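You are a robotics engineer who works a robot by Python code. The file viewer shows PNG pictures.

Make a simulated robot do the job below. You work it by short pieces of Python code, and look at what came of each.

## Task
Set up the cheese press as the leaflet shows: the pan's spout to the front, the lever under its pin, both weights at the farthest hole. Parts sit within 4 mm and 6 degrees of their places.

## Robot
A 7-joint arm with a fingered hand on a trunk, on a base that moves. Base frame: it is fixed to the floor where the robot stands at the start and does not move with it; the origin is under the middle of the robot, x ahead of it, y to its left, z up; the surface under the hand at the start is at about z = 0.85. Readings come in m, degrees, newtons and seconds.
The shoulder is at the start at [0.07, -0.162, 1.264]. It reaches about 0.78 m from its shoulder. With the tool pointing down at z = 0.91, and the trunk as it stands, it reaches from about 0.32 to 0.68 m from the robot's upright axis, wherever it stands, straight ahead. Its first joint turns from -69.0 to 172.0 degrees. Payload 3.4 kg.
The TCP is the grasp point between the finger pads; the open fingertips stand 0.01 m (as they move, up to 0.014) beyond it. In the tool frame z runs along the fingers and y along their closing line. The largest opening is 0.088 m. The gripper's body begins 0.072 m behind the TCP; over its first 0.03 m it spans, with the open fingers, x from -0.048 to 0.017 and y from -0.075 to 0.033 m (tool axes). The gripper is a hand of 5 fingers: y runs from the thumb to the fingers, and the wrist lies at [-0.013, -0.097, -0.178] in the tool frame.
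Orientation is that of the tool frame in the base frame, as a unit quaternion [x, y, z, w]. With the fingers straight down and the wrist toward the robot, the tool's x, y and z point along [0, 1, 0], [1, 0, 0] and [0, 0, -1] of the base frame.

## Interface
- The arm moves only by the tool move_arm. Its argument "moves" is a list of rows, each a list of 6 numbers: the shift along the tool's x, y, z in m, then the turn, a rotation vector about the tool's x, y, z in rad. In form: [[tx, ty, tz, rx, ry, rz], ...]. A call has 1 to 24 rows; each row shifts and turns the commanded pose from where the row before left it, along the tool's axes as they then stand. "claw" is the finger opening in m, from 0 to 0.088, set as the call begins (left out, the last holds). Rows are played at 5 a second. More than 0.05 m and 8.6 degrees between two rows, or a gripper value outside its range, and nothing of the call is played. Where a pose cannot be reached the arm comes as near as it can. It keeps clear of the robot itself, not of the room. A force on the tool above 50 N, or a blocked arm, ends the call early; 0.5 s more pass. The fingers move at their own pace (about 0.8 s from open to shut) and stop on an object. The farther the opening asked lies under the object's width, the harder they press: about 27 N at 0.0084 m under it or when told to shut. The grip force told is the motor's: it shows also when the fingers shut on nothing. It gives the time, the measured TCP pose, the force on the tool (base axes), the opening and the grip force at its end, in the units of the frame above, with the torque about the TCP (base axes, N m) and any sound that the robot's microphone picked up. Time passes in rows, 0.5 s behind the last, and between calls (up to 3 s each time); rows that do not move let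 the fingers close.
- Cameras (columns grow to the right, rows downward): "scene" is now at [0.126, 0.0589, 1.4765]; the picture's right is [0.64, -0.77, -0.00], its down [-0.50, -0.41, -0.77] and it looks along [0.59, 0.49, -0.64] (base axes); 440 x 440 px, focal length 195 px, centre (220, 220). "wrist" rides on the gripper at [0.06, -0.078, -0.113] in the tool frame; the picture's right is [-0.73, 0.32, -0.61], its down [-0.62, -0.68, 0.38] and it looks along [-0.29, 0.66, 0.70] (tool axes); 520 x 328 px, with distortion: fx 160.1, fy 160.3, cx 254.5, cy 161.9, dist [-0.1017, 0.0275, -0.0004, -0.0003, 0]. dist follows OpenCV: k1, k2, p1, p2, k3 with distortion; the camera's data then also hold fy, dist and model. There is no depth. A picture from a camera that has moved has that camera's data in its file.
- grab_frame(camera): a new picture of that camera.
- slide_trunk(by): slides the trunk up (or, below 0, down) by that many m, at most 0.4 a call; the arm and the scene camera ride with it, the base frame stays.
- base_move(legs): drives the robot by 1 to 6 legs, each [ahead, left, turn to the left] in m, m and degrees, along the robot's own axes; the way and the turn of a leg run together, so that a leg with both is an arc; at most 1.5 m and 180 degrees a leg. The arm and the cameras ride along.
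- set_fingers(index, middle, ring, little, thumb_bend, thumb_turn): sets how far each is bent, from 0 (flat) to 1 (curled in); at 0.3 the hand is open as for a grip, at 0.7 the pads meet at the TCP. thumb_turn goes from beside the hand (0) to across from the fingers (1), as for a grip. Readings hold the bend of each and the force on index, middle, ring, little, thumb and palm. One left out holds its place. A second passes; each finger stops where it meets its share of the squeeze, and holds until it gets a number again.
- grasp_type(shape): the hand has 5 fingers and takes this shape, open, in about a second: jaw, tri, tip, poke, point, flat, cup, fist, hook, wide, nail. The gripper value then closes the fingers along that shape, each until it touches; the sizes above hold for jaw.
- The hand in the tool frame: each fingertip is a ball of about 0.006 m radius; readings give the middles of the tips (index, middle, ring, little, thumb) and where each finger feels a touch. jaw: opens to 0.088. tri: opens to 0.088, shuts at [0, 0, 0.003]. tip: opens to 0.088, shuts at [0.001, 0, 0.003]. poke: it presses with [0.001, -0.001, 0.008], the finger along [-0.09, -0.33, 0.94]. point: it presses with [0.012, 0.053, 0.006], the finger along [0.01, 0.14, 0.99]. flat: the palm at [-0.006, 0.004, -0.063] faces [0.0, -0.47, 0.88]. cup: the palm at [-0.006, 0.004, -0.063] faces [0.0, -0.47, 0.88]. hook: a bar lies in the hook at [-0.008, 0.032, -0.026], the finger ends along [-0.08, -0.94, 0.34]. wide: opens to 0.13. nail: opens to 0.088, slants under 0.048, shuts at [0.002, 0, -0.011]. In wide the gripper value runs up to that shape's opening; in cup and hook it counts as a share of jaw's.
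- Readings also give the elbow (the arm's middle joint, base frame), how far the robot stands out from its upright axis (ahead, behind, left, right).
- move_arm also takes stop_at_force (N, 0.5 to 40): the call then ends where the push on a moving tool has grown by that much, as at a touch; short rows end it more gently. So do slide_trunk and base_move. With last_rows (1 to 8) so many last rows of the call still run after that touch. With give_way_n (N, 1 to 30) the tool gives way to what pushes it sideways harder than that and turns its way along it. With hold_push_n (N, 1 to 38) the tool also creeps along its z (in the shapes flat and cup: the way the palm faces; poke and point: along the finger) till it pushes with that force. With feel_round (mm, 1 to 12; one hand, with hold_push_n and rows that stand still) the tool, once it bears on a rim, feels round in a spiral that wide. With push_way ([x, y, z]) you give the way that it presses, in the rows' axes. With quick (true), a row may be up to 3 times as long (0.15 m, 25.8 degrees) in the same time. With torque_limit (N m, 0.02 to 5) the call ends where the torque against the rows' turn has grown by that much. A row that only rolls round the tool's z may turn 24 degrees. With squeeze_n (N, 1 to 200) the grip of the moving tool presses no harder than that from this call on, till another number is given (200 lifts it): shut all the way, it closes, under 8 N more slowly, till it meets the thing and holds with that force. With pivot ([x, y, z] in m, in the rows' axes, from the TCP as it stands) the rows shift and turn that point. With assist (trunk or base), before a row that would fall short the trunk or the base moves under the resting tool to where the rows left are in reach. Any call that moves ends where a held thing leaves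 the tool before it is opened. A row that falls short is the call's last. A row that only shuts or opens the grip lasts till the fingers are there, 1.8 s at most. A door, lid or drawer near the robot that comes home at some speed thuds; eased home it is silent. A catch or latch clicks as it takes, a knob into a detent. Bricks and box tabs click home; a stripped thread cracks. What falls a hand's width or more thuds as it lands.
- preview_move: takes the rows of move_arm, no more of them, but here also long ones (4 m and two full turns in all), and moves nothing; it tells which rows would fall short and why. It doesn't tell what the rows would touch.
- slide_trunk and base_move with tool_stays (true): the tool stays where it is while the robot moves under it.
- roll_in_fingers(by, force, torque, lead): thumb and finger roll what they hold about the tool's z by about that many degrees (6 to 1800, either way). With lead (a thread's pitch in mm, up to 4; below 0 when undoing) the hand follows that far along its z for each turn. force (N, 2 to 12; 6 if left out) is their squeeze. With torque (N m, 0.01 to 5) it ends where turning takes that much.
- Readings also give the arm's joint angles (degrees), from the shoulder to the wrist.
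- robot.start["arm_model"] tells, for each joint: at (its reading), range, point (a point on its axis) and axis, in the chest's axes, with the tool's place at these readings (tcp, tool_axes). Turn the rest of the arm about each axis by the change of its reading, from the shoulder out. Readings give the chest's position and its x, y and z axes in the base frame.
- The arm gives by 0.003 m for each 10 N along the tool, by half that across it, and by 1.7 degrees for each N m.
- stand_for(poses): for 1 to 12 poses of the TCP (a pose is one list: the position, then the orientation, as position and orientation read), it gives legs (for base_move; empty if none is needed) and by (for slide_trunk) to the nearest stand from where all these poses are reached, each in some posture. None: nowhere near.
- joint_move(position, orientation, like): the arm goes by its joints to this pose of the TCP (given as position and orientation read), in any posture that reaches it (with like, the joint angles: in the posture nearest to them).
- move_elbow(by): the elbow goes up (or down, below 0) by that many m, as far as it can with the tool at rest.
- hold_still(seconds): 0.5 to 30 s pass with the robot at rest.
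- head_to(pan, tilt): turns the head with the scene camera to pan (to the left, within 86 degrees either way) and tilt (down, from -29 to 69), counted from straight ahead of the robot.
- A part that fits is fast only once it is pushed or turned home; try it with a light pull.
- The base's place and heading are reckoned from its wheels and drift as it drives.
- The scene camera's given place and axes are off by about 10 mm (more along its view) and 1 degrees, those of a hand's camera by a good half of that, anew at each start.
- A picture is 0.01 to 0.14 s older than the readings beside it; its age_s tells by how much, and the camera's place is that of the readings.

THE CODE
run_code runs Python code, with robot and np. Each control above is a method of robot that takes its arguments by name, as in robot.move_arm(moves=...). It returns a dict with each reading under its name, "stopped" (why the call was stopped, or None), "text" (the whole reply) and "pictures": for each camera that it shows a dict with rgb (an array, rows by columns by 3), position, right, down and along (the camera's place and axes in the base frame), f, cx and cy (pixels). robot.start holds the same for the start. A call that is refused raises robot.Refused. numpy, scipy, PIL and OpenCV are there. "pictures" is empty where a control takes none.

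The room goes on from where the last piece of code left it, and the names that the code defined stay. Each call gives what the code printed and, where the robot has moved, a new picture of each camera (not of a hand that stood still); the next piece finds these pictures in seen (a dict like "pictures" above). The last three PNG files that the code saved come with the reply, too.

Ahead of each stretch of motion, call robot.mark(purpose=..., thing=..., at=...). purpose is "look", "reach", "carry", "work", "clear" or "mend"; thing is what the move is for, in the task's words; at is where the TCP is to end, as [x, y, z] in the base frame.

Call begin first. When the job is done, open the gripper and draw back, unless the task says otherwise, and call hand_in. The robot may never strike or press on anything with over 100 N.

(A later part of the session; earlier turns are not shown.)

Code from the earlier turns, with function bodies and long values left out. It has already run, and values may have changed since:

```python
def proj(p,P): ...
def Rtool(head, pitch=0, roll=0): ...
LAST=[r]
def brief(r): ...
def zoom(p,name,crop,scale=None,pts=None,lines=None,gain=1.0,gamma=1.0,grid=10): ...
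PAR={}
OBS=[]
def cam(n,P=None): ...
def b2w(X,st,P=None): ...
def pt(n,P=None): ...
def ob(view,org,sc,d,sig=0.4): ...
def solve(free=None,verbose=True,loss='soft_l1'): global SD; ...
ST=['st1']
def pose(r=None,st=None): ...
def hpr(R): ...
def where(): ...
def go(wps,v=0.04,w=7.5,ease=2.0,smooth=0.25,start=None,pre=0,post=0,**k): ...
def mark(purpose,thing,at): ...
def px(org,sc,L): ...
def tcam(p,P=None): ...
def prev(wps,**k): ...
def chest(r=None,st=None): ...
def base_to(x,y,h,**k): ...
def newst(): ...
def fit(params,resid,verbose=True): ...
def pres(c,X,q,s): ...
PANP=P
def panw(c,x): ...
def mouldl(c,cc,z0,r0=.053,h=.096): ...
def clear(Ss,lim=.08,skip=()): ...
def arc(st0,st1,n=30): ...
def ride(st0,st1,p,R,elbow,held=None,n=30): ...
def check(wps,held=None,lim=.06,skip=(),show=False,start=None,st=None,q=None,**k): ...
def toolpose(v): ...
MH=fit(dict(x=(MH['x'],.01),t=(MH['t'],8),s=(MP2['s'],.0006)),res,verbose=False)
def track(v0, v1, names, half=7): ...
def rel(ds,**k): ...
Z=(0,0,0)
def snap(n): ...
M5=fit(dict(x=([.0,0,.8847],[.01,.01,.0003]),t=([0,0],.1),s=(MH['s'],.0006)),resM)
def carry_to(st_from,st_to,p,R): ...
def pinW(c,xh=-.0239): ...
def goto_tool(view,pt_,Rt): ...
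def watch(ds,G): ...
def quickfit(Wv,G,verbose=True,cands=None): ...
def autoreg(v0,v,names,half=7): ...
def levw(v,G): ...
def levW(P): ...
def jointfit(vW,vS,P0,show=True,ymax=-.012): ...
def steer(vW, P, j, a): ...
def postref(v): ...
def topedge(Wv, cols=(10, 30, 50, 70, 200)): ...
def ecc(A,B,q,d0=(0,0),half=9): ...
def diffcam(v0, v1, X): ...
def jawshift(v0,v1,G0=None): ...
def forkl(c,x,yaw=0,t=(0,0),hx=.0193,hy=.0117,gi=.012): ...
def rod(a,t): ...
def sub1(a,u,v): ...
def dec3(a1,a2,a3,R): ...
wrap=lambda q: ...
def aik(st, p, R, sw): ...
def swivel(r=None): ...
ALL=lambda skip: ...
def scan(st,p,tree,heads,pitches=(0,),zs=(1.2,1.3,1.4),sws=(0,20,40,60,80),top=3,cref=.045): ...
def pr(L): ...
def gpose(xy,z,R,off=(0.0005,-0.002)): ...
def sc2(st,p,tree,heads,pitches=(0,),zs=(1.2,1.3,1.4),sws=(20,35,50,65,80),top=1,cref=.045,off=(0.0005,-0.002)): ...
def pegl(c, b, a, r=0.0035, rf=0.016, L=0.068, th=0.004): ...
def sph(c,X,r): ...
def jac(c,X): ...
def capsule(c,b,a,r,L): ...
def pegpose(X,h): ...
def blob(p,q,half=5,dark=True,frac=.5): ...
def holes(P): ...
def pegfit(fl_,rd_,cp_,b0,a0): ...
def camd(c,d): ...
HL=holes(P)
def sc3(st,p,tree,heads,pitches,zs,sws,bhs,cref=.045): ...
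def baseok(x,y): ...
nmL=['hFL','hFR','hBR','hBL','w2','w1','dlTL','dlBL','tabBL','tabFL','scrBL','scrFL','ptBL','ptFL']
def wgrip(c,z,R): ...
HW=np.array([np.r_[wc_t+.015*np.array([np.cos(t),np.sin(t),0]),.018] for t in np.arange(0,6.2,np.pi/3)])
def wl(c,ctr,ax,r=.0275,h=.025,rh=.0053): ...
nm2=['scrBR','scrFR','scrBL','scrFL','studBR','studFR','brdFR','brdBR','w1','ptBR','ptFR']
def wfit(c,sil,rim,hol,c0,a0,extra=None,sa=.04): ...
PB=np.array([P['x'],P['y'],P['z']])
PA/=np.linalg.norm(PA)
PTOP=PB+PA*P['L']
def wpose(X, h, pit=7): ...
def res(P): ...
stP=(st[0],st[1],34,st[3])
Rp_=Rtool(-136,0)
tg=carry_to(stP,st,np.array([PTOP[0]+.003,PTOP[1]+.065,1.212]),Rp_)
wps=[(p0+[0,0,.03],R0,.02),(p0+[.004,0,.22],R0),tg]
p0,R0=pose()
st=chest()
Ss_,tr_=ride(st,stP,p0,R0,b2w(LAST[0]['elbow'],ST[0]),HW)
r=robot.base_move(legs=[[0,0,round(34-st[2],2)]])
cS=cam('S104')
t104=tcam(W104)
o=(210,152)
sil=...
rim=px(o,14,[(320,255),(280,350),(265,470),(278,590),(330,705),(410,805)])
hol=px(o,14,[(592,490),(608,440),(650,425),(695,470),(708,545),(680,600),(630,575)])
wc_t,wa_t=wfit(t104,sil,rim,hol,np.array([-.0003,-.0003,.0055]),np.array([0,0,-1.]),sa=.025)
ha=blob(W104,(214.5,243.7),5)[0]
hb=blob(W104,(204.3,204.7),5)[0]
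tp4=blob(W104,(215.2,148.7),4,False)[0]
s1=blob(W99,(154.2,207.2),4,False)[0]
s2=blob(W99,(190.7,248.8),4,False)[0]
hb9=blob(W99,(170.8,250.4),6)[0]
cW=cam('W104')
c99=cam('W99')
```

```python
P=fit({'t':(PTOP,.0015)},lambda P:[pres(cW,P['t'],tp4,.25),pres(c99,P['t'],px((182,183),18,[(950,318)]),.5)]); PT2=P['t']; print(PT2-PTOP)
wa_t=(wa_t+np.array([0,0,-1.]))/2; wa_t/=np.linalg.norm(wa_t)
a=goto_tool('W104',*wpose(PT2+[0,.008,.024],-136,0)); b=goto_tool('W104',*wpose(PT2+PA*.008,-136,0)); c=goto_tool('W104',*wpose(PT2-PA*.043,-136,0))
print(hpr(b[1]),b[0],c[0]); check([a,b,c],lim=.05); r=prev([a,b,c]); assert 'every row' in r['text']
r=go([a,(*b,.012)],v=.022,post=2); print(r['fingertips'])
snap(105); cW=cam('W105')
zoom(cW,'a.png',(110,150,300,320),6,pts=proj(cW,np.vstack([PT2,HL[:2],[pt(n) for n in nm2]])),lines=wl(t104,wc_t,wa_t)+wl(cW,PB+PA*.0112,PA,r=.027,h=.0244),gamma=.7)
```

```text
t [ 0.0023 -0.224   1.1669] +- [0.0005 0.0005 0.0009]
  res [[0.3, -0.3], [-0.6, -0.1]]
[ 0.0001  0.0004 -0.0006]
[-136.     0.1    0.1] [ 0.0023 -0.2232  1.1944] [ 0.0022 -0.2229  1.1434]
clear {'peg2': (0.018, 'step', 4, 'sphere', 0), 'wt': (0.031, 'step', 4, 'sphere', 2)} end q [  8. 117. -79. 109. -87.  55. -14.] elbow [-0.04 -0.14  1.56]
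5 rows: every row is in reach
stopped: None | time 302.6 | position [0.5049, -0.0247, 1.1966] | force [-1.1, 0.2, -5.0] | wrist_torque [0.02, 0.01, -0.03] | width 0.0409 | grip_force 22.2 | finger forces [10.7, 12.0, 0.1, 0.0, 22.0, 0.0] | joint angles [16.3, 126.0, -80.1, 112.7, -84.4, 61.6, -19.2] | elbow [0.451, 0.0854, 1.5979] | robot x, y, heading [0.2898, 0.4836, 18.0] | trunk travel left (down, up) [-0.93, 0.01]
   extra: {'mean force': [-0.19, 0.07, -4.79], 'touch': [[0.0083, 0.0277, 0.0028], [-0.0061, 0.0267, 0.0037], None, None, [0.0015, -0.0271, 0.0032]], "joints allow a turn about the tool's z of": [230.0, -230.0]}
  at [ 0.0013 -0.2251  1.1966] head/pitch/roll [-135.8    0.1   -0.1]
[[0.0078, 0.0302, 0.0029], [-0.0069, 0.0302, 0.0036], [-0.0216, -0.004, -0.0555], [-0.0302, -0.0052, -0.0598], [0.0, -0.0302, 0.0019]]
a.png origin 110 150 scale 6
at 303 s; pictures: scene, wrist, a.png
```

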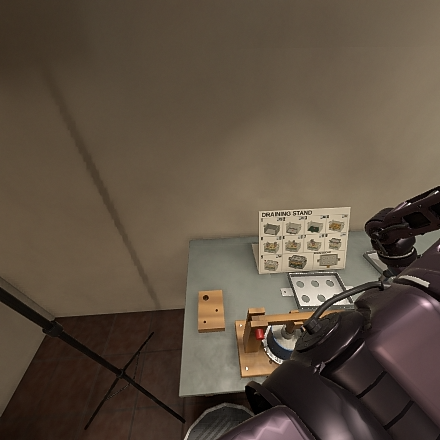

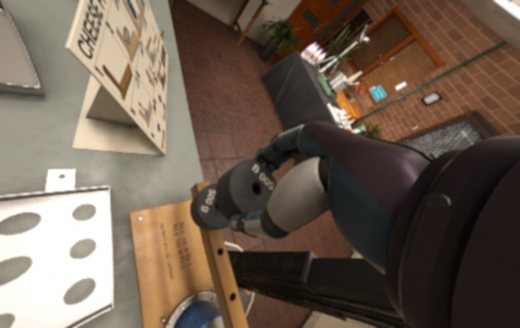

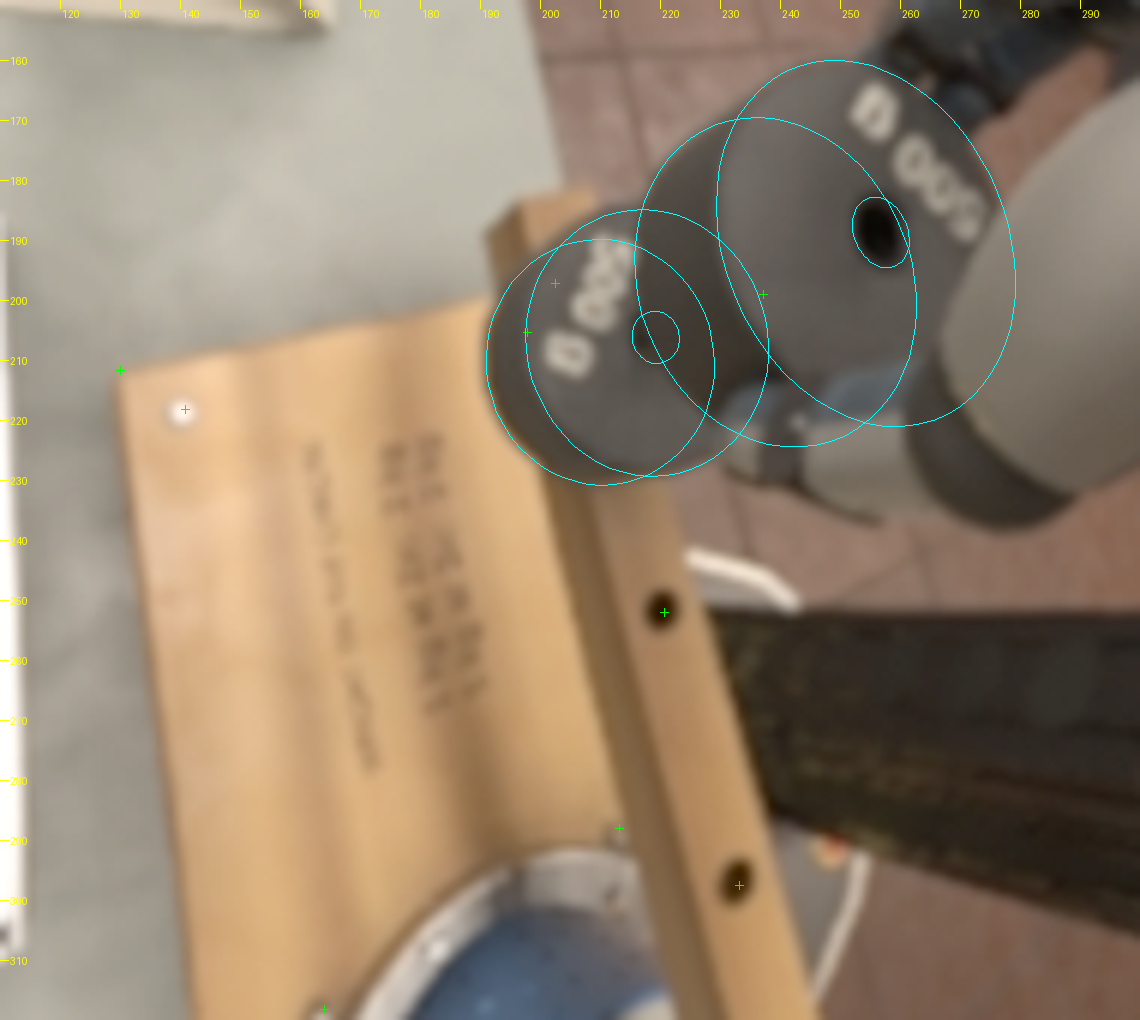

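```python
s1=blob(W105,(140.3,218.7),4,False)[0]; ha5=blob(W105,(232.7,297),6)[0]; hb5=blob(W105,(220.2,251.7),5)[0]
ob('W105',(0,0),1,{'scrBR':(*s1,.3),'lh1':(*ha5,.25),'lh2':(*hb5,.2)})
solve(free=['v_W105'],verbose=False); cW=cam('W105'); p5,R5=toolpose('W105')
print([(o[1],np.round(proj(cW,pt(o[1]))[0]-[o[2],o[3]],1).tolist()) for o in OBS if o[0]=='W105'],PAR['v_W105'].round(4))
offs=p5+R5@(wc_t-wa_t*.0122)-PT2; print('underside - top',offs,'axis',R5@wa_t)
print('held shift',ecc(W104,W105,(259,178),half=11))
zoom(cW,'a.png',(185,178,245,238),17,lines=wl(cW,PB+PA*.0115,PA,r=.027,h=.0244),gamma=.7)
```

```text
[('scrBR', [0.0, -0.5]), ('lh1', [0.1, 0.2]), ('lh2', [0.0, 0.0])] [ 0.0006  0.0002 -0.0004 -0.0001  0.001   0.0004]
underside - top [ 0.0001 -0.0011  0.0103] axis [ 0.0016 -0.0088  1.    ]
held shift (array([-0.388 , -0.3531]), 0.9938152412489214)
a.png origin 185 178 scale 17
at 303 s; pictures: a.png
```

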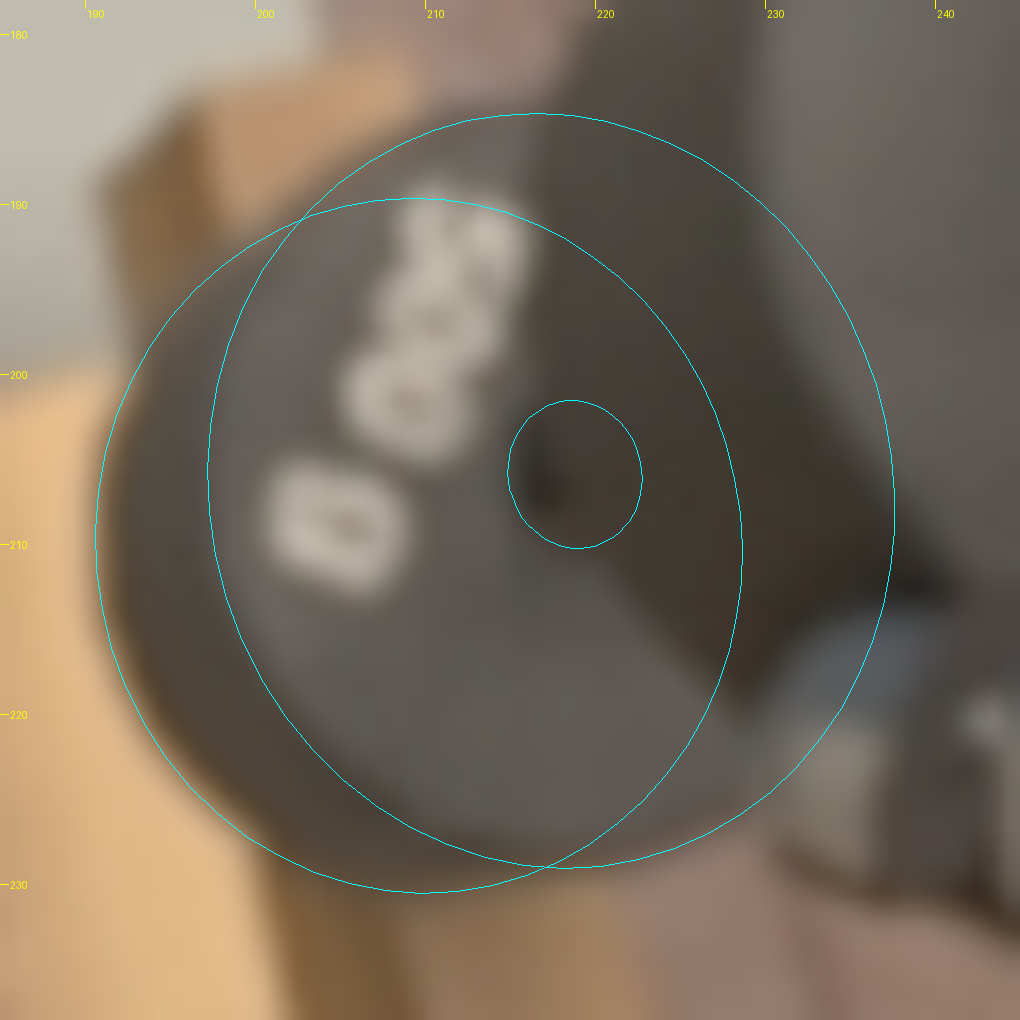

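```python
pS,_=pose()
ds=[(-.0002,.0007,-.002),(-.0001,.0006,-.003),(0,0,-.004),(0,0,-.003),(0,0,-.004)]+[(-.00001,.00003,-.005)]*5+[(0,0,-.004),(0,0,-.003),(0,0,-.003),(0,0,-.002),(0,0,-.002),(0,0,-.001)]
r=rel(ds,stop_at_force=3.5); print(pose()[0]-pS,r['fingertips'])
snap(106); cW=cam('W106')
zoom(cW,'a.png',(150,140,310,290),7,pts=proj(cW,np.vstack([PT2,HL[:2],[pt(n) for n in nm2]])),lines=wl(t104,wc_t,wa_t),gamma=.6)
```

```text
stopped: stopped in row 15: the force on the tool changed by as much as was asked; the commanded pose now lies on the row's line, as far along as the tool got | time 306.0 | position [0.5049, -0.023, 1.1468] | force [-0.3, -0.4, 0.9] | wrist_torque [0.03, -0.04, -0.02] | width 0.0409 | grip_force 21.9 | finger forces [10.6, 12.0, 0.0, 0.0, 21.9, 0.1] | joint angles [14.5, 118.0, -82.1, 109.7, -88.7, 58.1, -13.7] | elbow [0.4707, 0.0683, 1.5627] | robot x, y, heading [0.2898, 0.4836, 18.0] | trunk travel left (down, up) [-0.93, 0.01]
   extra: {'touch': [[0.007, 0.0274, 0.0023], [-0.0075, 0.0272, 0.0033], None, None, [0.0002, -0.0272, 0.0022]], "joints allow a turn about the tool's z of": [230.0, -70.0], 'stopped in row 15': "the force on the tool changed by as much as was asked; the commanded pose now lies on the row's line, as far along as the tool got"}
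  at [ 0.0009 -0.2235  1.1468] head/pitch/roll [-135.9   -0.1   -0.1]
[-0.0005  0.0016 -0.0498] [[0.0078, 0.0302, 0.0029], [-0.0079, 0.0301, 0.0038], [-0.0216, -0.004, -0.0555], [-0.0302, -0.0052, -0.0598], [0.0, -0.0302, 0.0019]]
a.png origin 150 140 scale 7
at 306 s; pictures: scene, wrist, a.png
```

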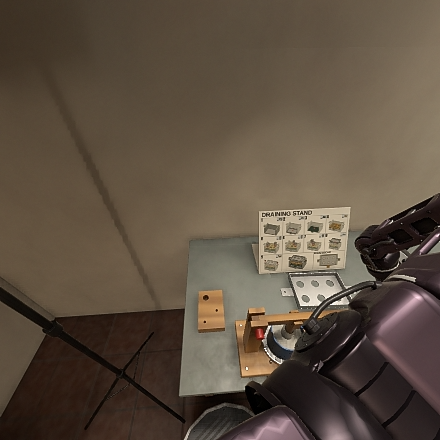

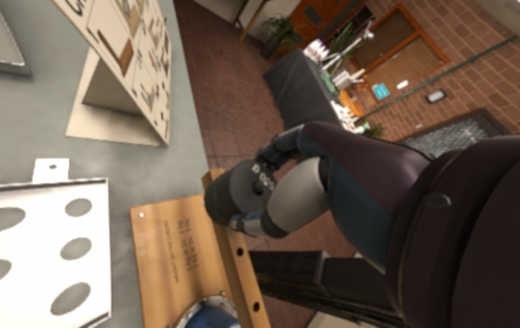

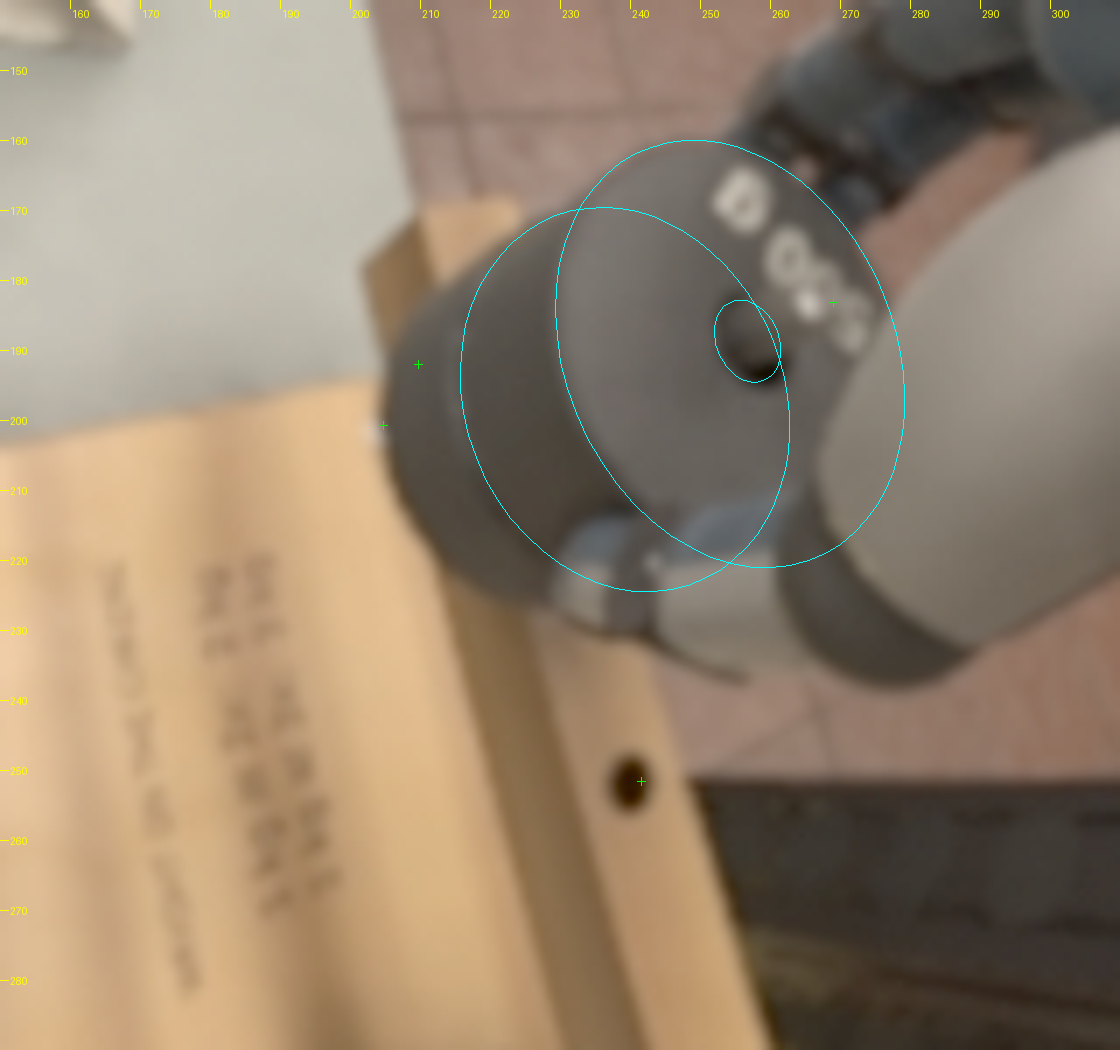

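```python
p0,R0=pose(); mark('clear','weight',p0+[0,0,.068])
ds=[Z,Z,Z,(0,0,.006),(0,0,.014),(0,0,.02),(0,0,.016),(0,0,.009),(0,0,.003)]
r=rel(ds,claw=.08)
snap(107); cW=cam('W107')
zoom(cW,'a.png',(120,150,300,320),6,pts=proj(cW,np.vstack([PT2,HL[:2],[pt(n) for n in nm2]])),gamma=.6)
st=chest(); p0,R0=pose(); stE=(-.55,.17,3,st[3])
Ss_,tr_=ride(st,stE,p0,R0,b2w(LAST[0]['elbow'],ST[0]),None); print(clear(Ss_,.15),tr_[-1],[round(baseok(a[0],a[1]),3) for a in arc(st,stE)][::4])
```

```text
stopped: None | time 310.0 | position [0.5068, -0.0212, 1.2133] | force [-0.1, -0.6, 0.1] | wrist_torque [-0.03, -0.02, -0.03] | width 0.0794 | grip_force 0.1 | finger forces [0.0, 0.1, 0.0, 0.1, 0.1, 0.0] | joint angles [15.7, 128.7, -78.6, 113.7, -82.4, 62.4, -21.0] | elbow [0.4489, 0.0905, 1.6112] | robot x, y, heading [0.2898, 0.4836, 18.0] | trunk travel left (down, up) [-0.93, 0.01]
   extra: {"joints allow a turn about the tool's z of": [230.0, -100.0]}
  at [ 0.0022 -0.2212  1.2133] head/pitch/roll [-135.8    0.1    0.1]
a.png origin 120 150 scale 6
{'lever': (0.124, 'step', 0, 'sphere', 2), 'peg2': (0.067, 'step', 0, 'sphere', 2), 'wt': (0.098, 'step', 0, 'sphere', 2)} [-0.4705 -0.3673  1.2133] [np.float64(0.048), np.float64(0.075), np.float64(0.101), np.float64(0.127), np.float64(0.152), np.float64(0.177), np.float64(0.201), np.float64(0.225)]
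at 310 s; pictures: scene, wrist, a.png
```

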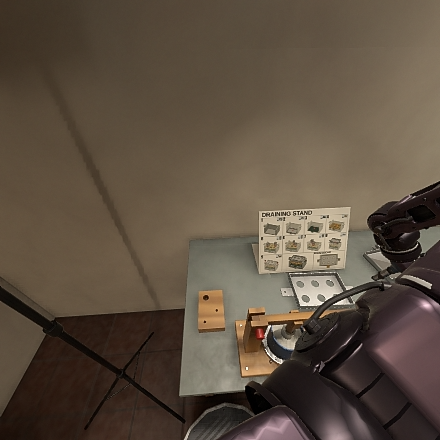

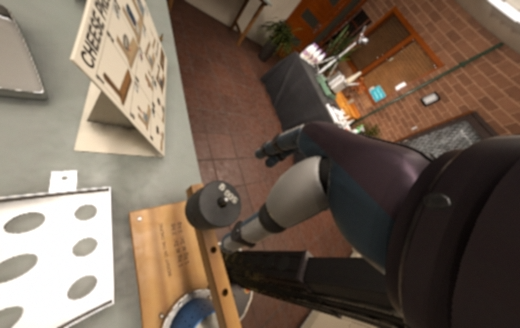

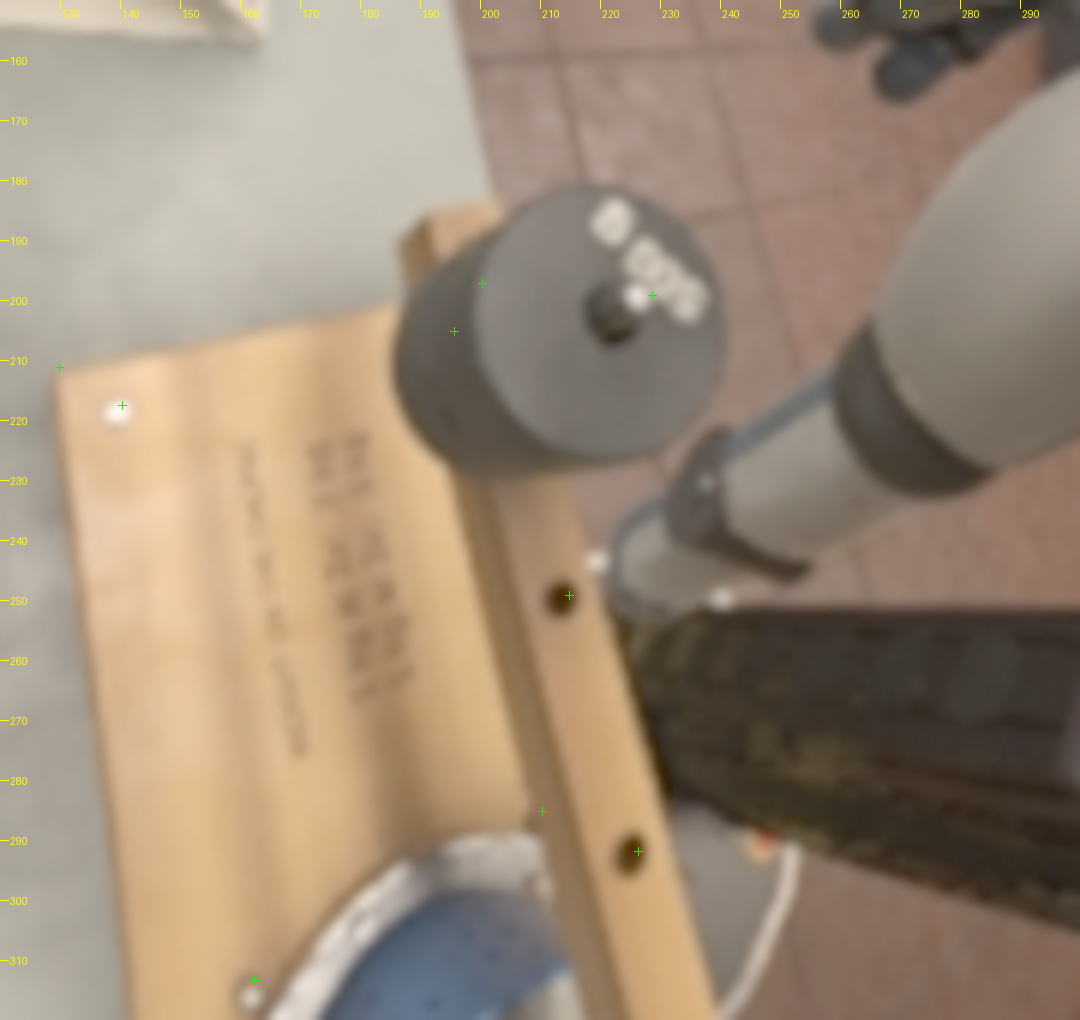

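```python
mark('clear','cheese press',tr_[-1])
r=base_to(*stE[:3]); print(chest())
snap(108); cS=cam('S108')
zoom(cS,'a.png',(0,0,440,440),2,grid=50)
uv=proj(cS,np.array([pt(n) for n in ['brdFL','brdFR','brdBL','brdBR']]+[PT2,pt('ptBL')])); x0,y0=(uv.min(0)-15).astype(int); x1,y1=(uv.max(0)+20).astype(int); print(x0,y0,x1,y1)
zoom(cS,'b.png',(x0,y0,x1,y1),8,pts=proj(cS,np.array([pt(n) for n in ['scrFL','scrFR','scrBL','scrBR','studFL','studFR']])))
```

```text
leg [ -0.21    0.031 -30.682]
stopped: None | time 312.4 | position [0.0098, -0.0397, 1.2121] | force [-0.2, -0.1, -0.2] | wrist_torque [-0.02, 0.0, 0.02] | width 0.0794 | grip_force 0.1 | finger forces [0.1, 0.0, 0.0, 0.0, 0.1, 0.1] | joint angles [15.7, 128.7, -78.7, 113.8, -82.4, 62.4, -20.9] | elbow [0.0194, 0.0859, 1.6123] | robot x, y, heading [0.0827, 0.5022, -12.7] | trunk travel left (down, up) [-0.93, 0.01]
  at [-0.4713 -0.3734  1.2121] head/pitch/roll [-166.6    0.1    0.2]
(np.float64(-0.5497042230790595), np.float64(0.16568769420214602), np.float64(2.982441871844852), np.float64(1.4432))
a.png origin 0 0 scale 2
125 206 269 351
b.png origin 125 206 scale 8
at 312 s; pictures: scene, wrist, a.png, b.png
```

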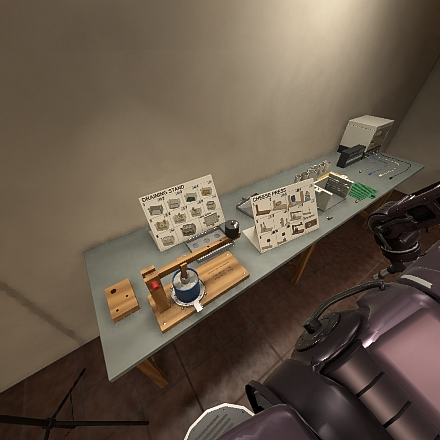

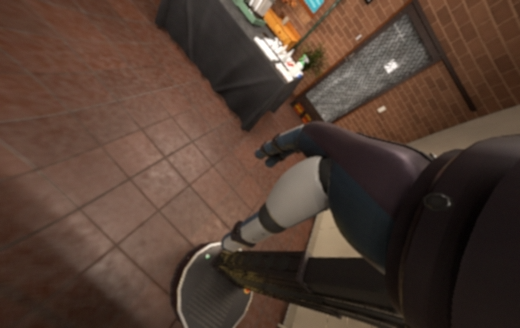

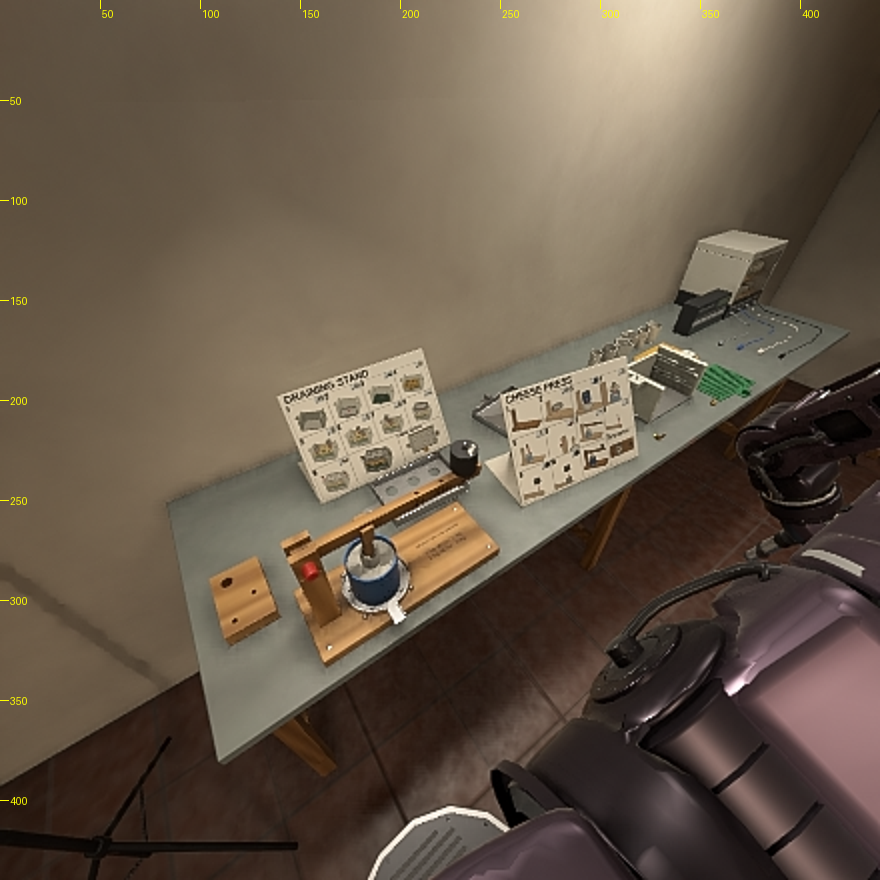

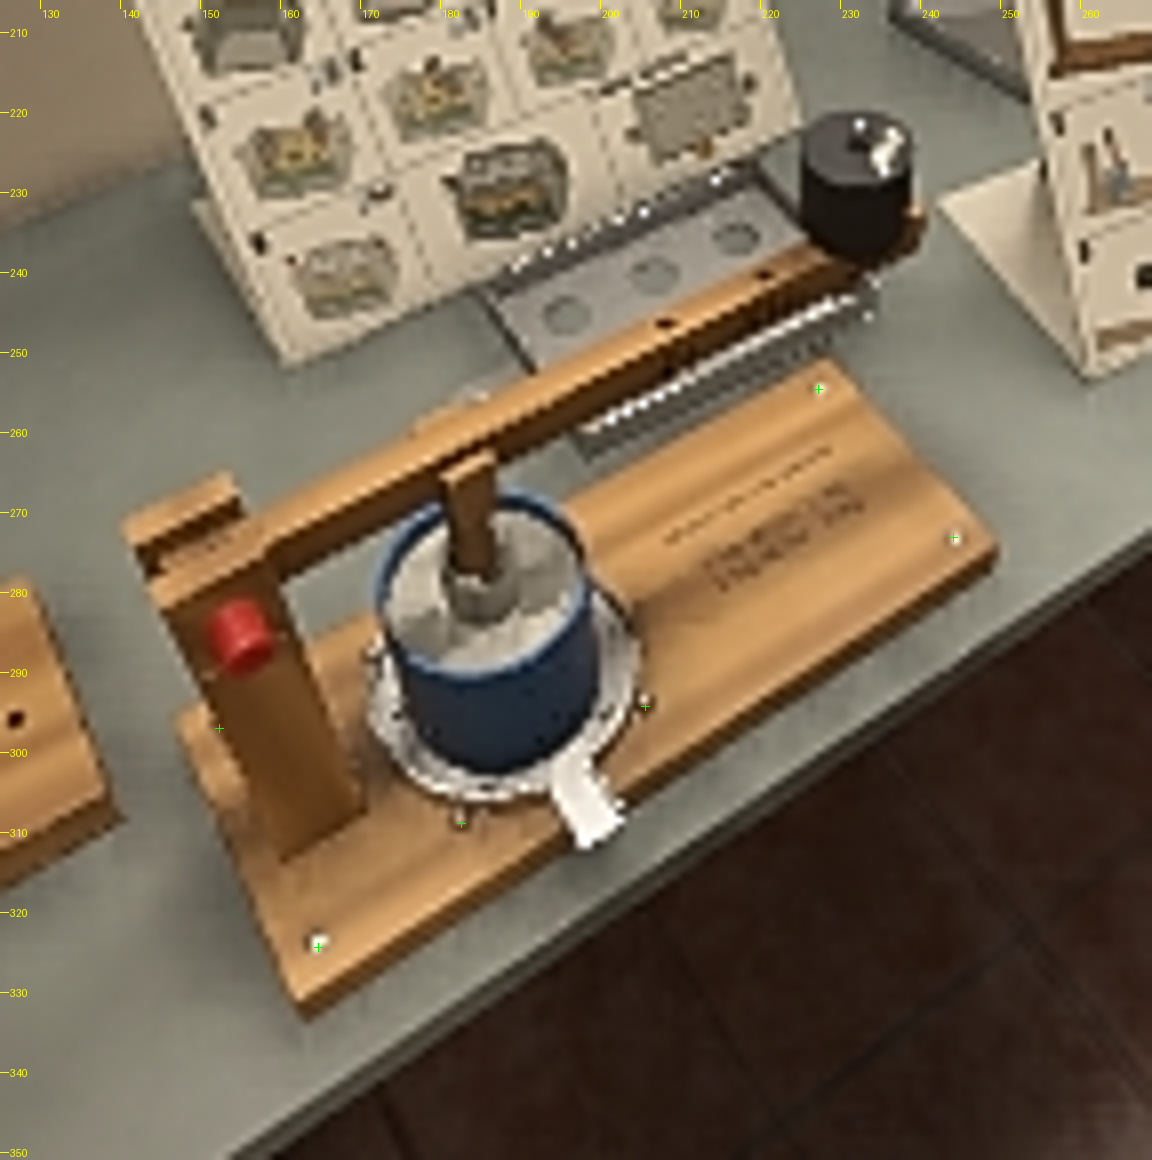

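```python
ob('S108',(125,206),8,{'scrFL':(319,943),'scrFR':(955,538),'scrBR':(821,388),'studFL':(460,820,.6),'studFR':(644,702,.6)},sig=.3)
solve(free=[ST[0],'v_S108'],verbose=False); cS=cam('S108')
print([(o[1],np.round(proj(cS,pt(o[1]))[0]-[o[2],o[3]],1).tolist()) for o in OBS if o[0]=='S108'])
print(PANP); print(MH, M5 if 'M5' in globals() else None)
zoom(cS,'a.png',(215,213,248,246),28,lines=wl(cS,PB+PA*.0112,PA,r=.027,h=.0244)[:2]+wl(cS,PB+PA*.0357,PA,r=.027,h=.0244),pts=proj(cS,np.array([PT2,HL[1]])),gamma=.6)
zoom(cS,'b.png',(245,172,325,258),12)
```

```text
[('scrFL', [-0.1, -0.0]), ('scrFR', [0.0, -0.1]), ('scrBR', [-0.0, 0.1]), ('studFL', [0.2, 0.0]), ('studFR', [0.2, 0.3])]
{'x': array([ -0.001 ,  -0.0089,   0.8996, 180.6021,  -0.099 ,  -1.7713]), 'x0': array([  0.3249,   0.1913, 109.3693]), 'shape': array([0.0675, 0.0171, 0.0116, 0.0965, 0.0129, 0.0561])}
{'x': array([0.183 , 0.0787, 1.0247]), 't': array([5.1177, 1.6685]), 's': array([0.0528, 0.0966, 0.067 , 0.0489])} {'x': array([-0.0026, -0.    ,  0.8849]), 't': array([-0.0028, -0.0077]), 's': array([0.0533, 0.097 , 0.0669, 0.0491])}
a.png origin 215 213 scale 28
b.png origin 245 172 scale 12
at 312 s; pictures: a.png, b.png
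```

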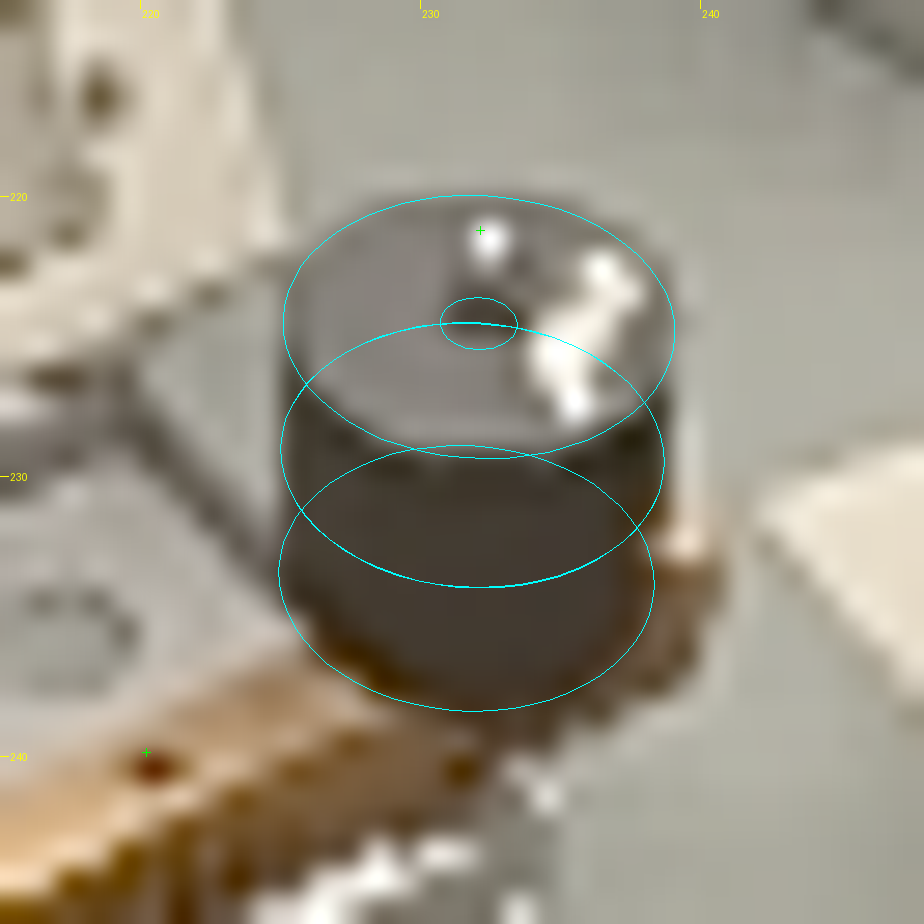

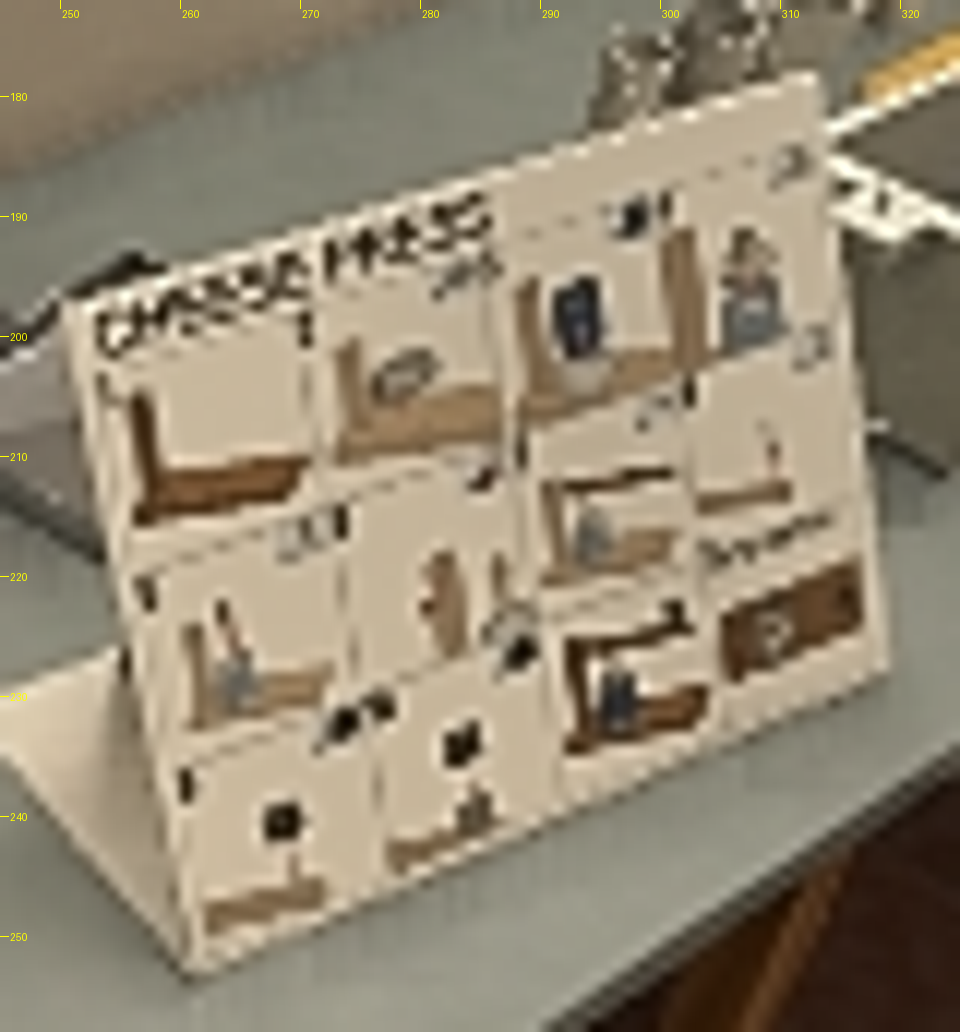

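```python
Lv=[proj(cS,np.array([[x_+.0,.129,1.0975],[x_+.0025,-.266,1.096]])) for x_ in (-.009,.009)]
zoom(cS,'a.png',(138,250,212,318),15,lines=panw(cS,np.array([0,0,.881,180,0,0]))+mouldl(cS,(0,0),.884)[1:2]+pinW(cS)+Lv,gamma=.8)
zoom(cS,'b.png',(138,250,212,318),15,gamma=.8)
zoom(cS,'c.png',(70,150,440,400),3,pts=proj(cS,np.array([pt(n) for n in ['hFL','hFR','hBR','hBL','dlTL','dlBL','dlTR','clTL','clBL','tabFL','tabBL']]+[[-.124,.438,0]])),grid=50)
```

```text
a.png origin 138 250 scale 15
b.png origin 138 250 scale 15
c.png origin 70 150 scale 3
at 312 s; pictures: a.png, b.png, c.png
```

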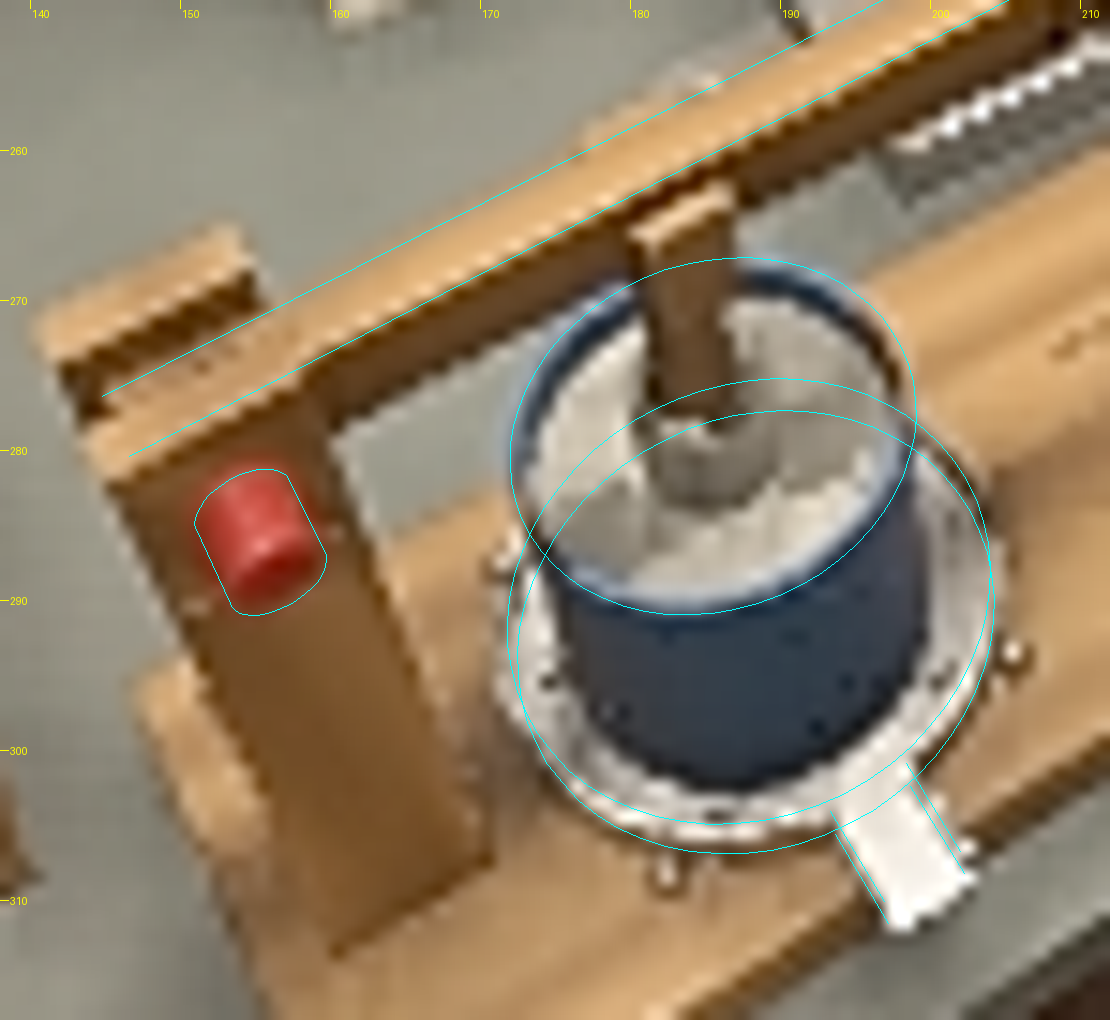

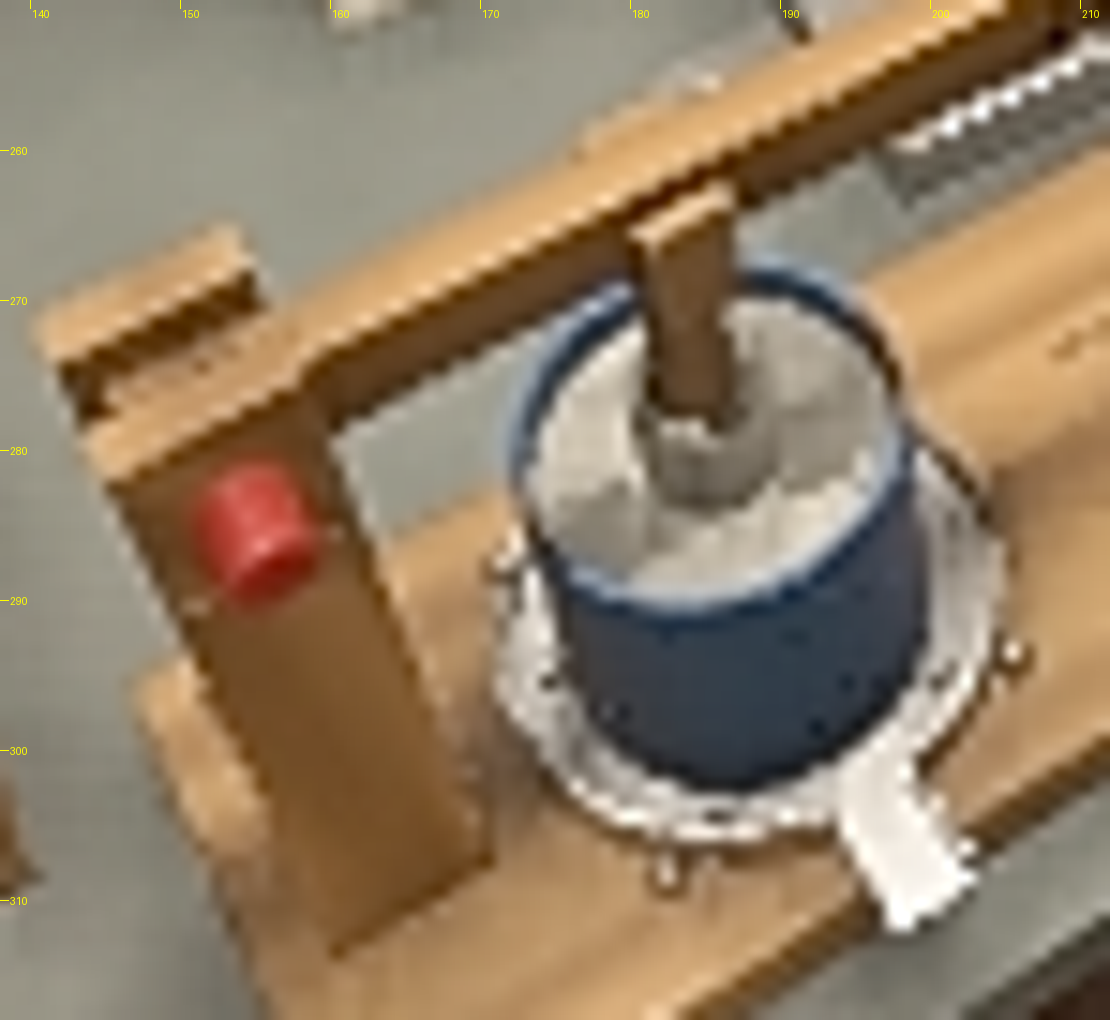

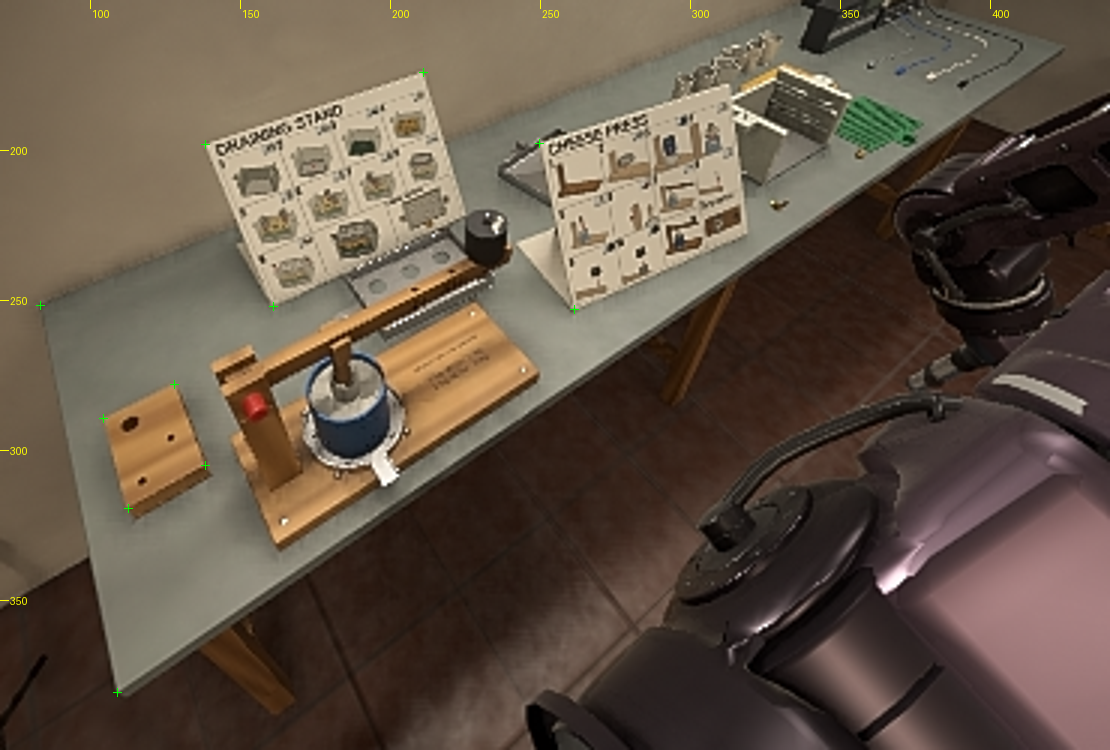

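Request:
hand_in()

```text
Handed in.
```

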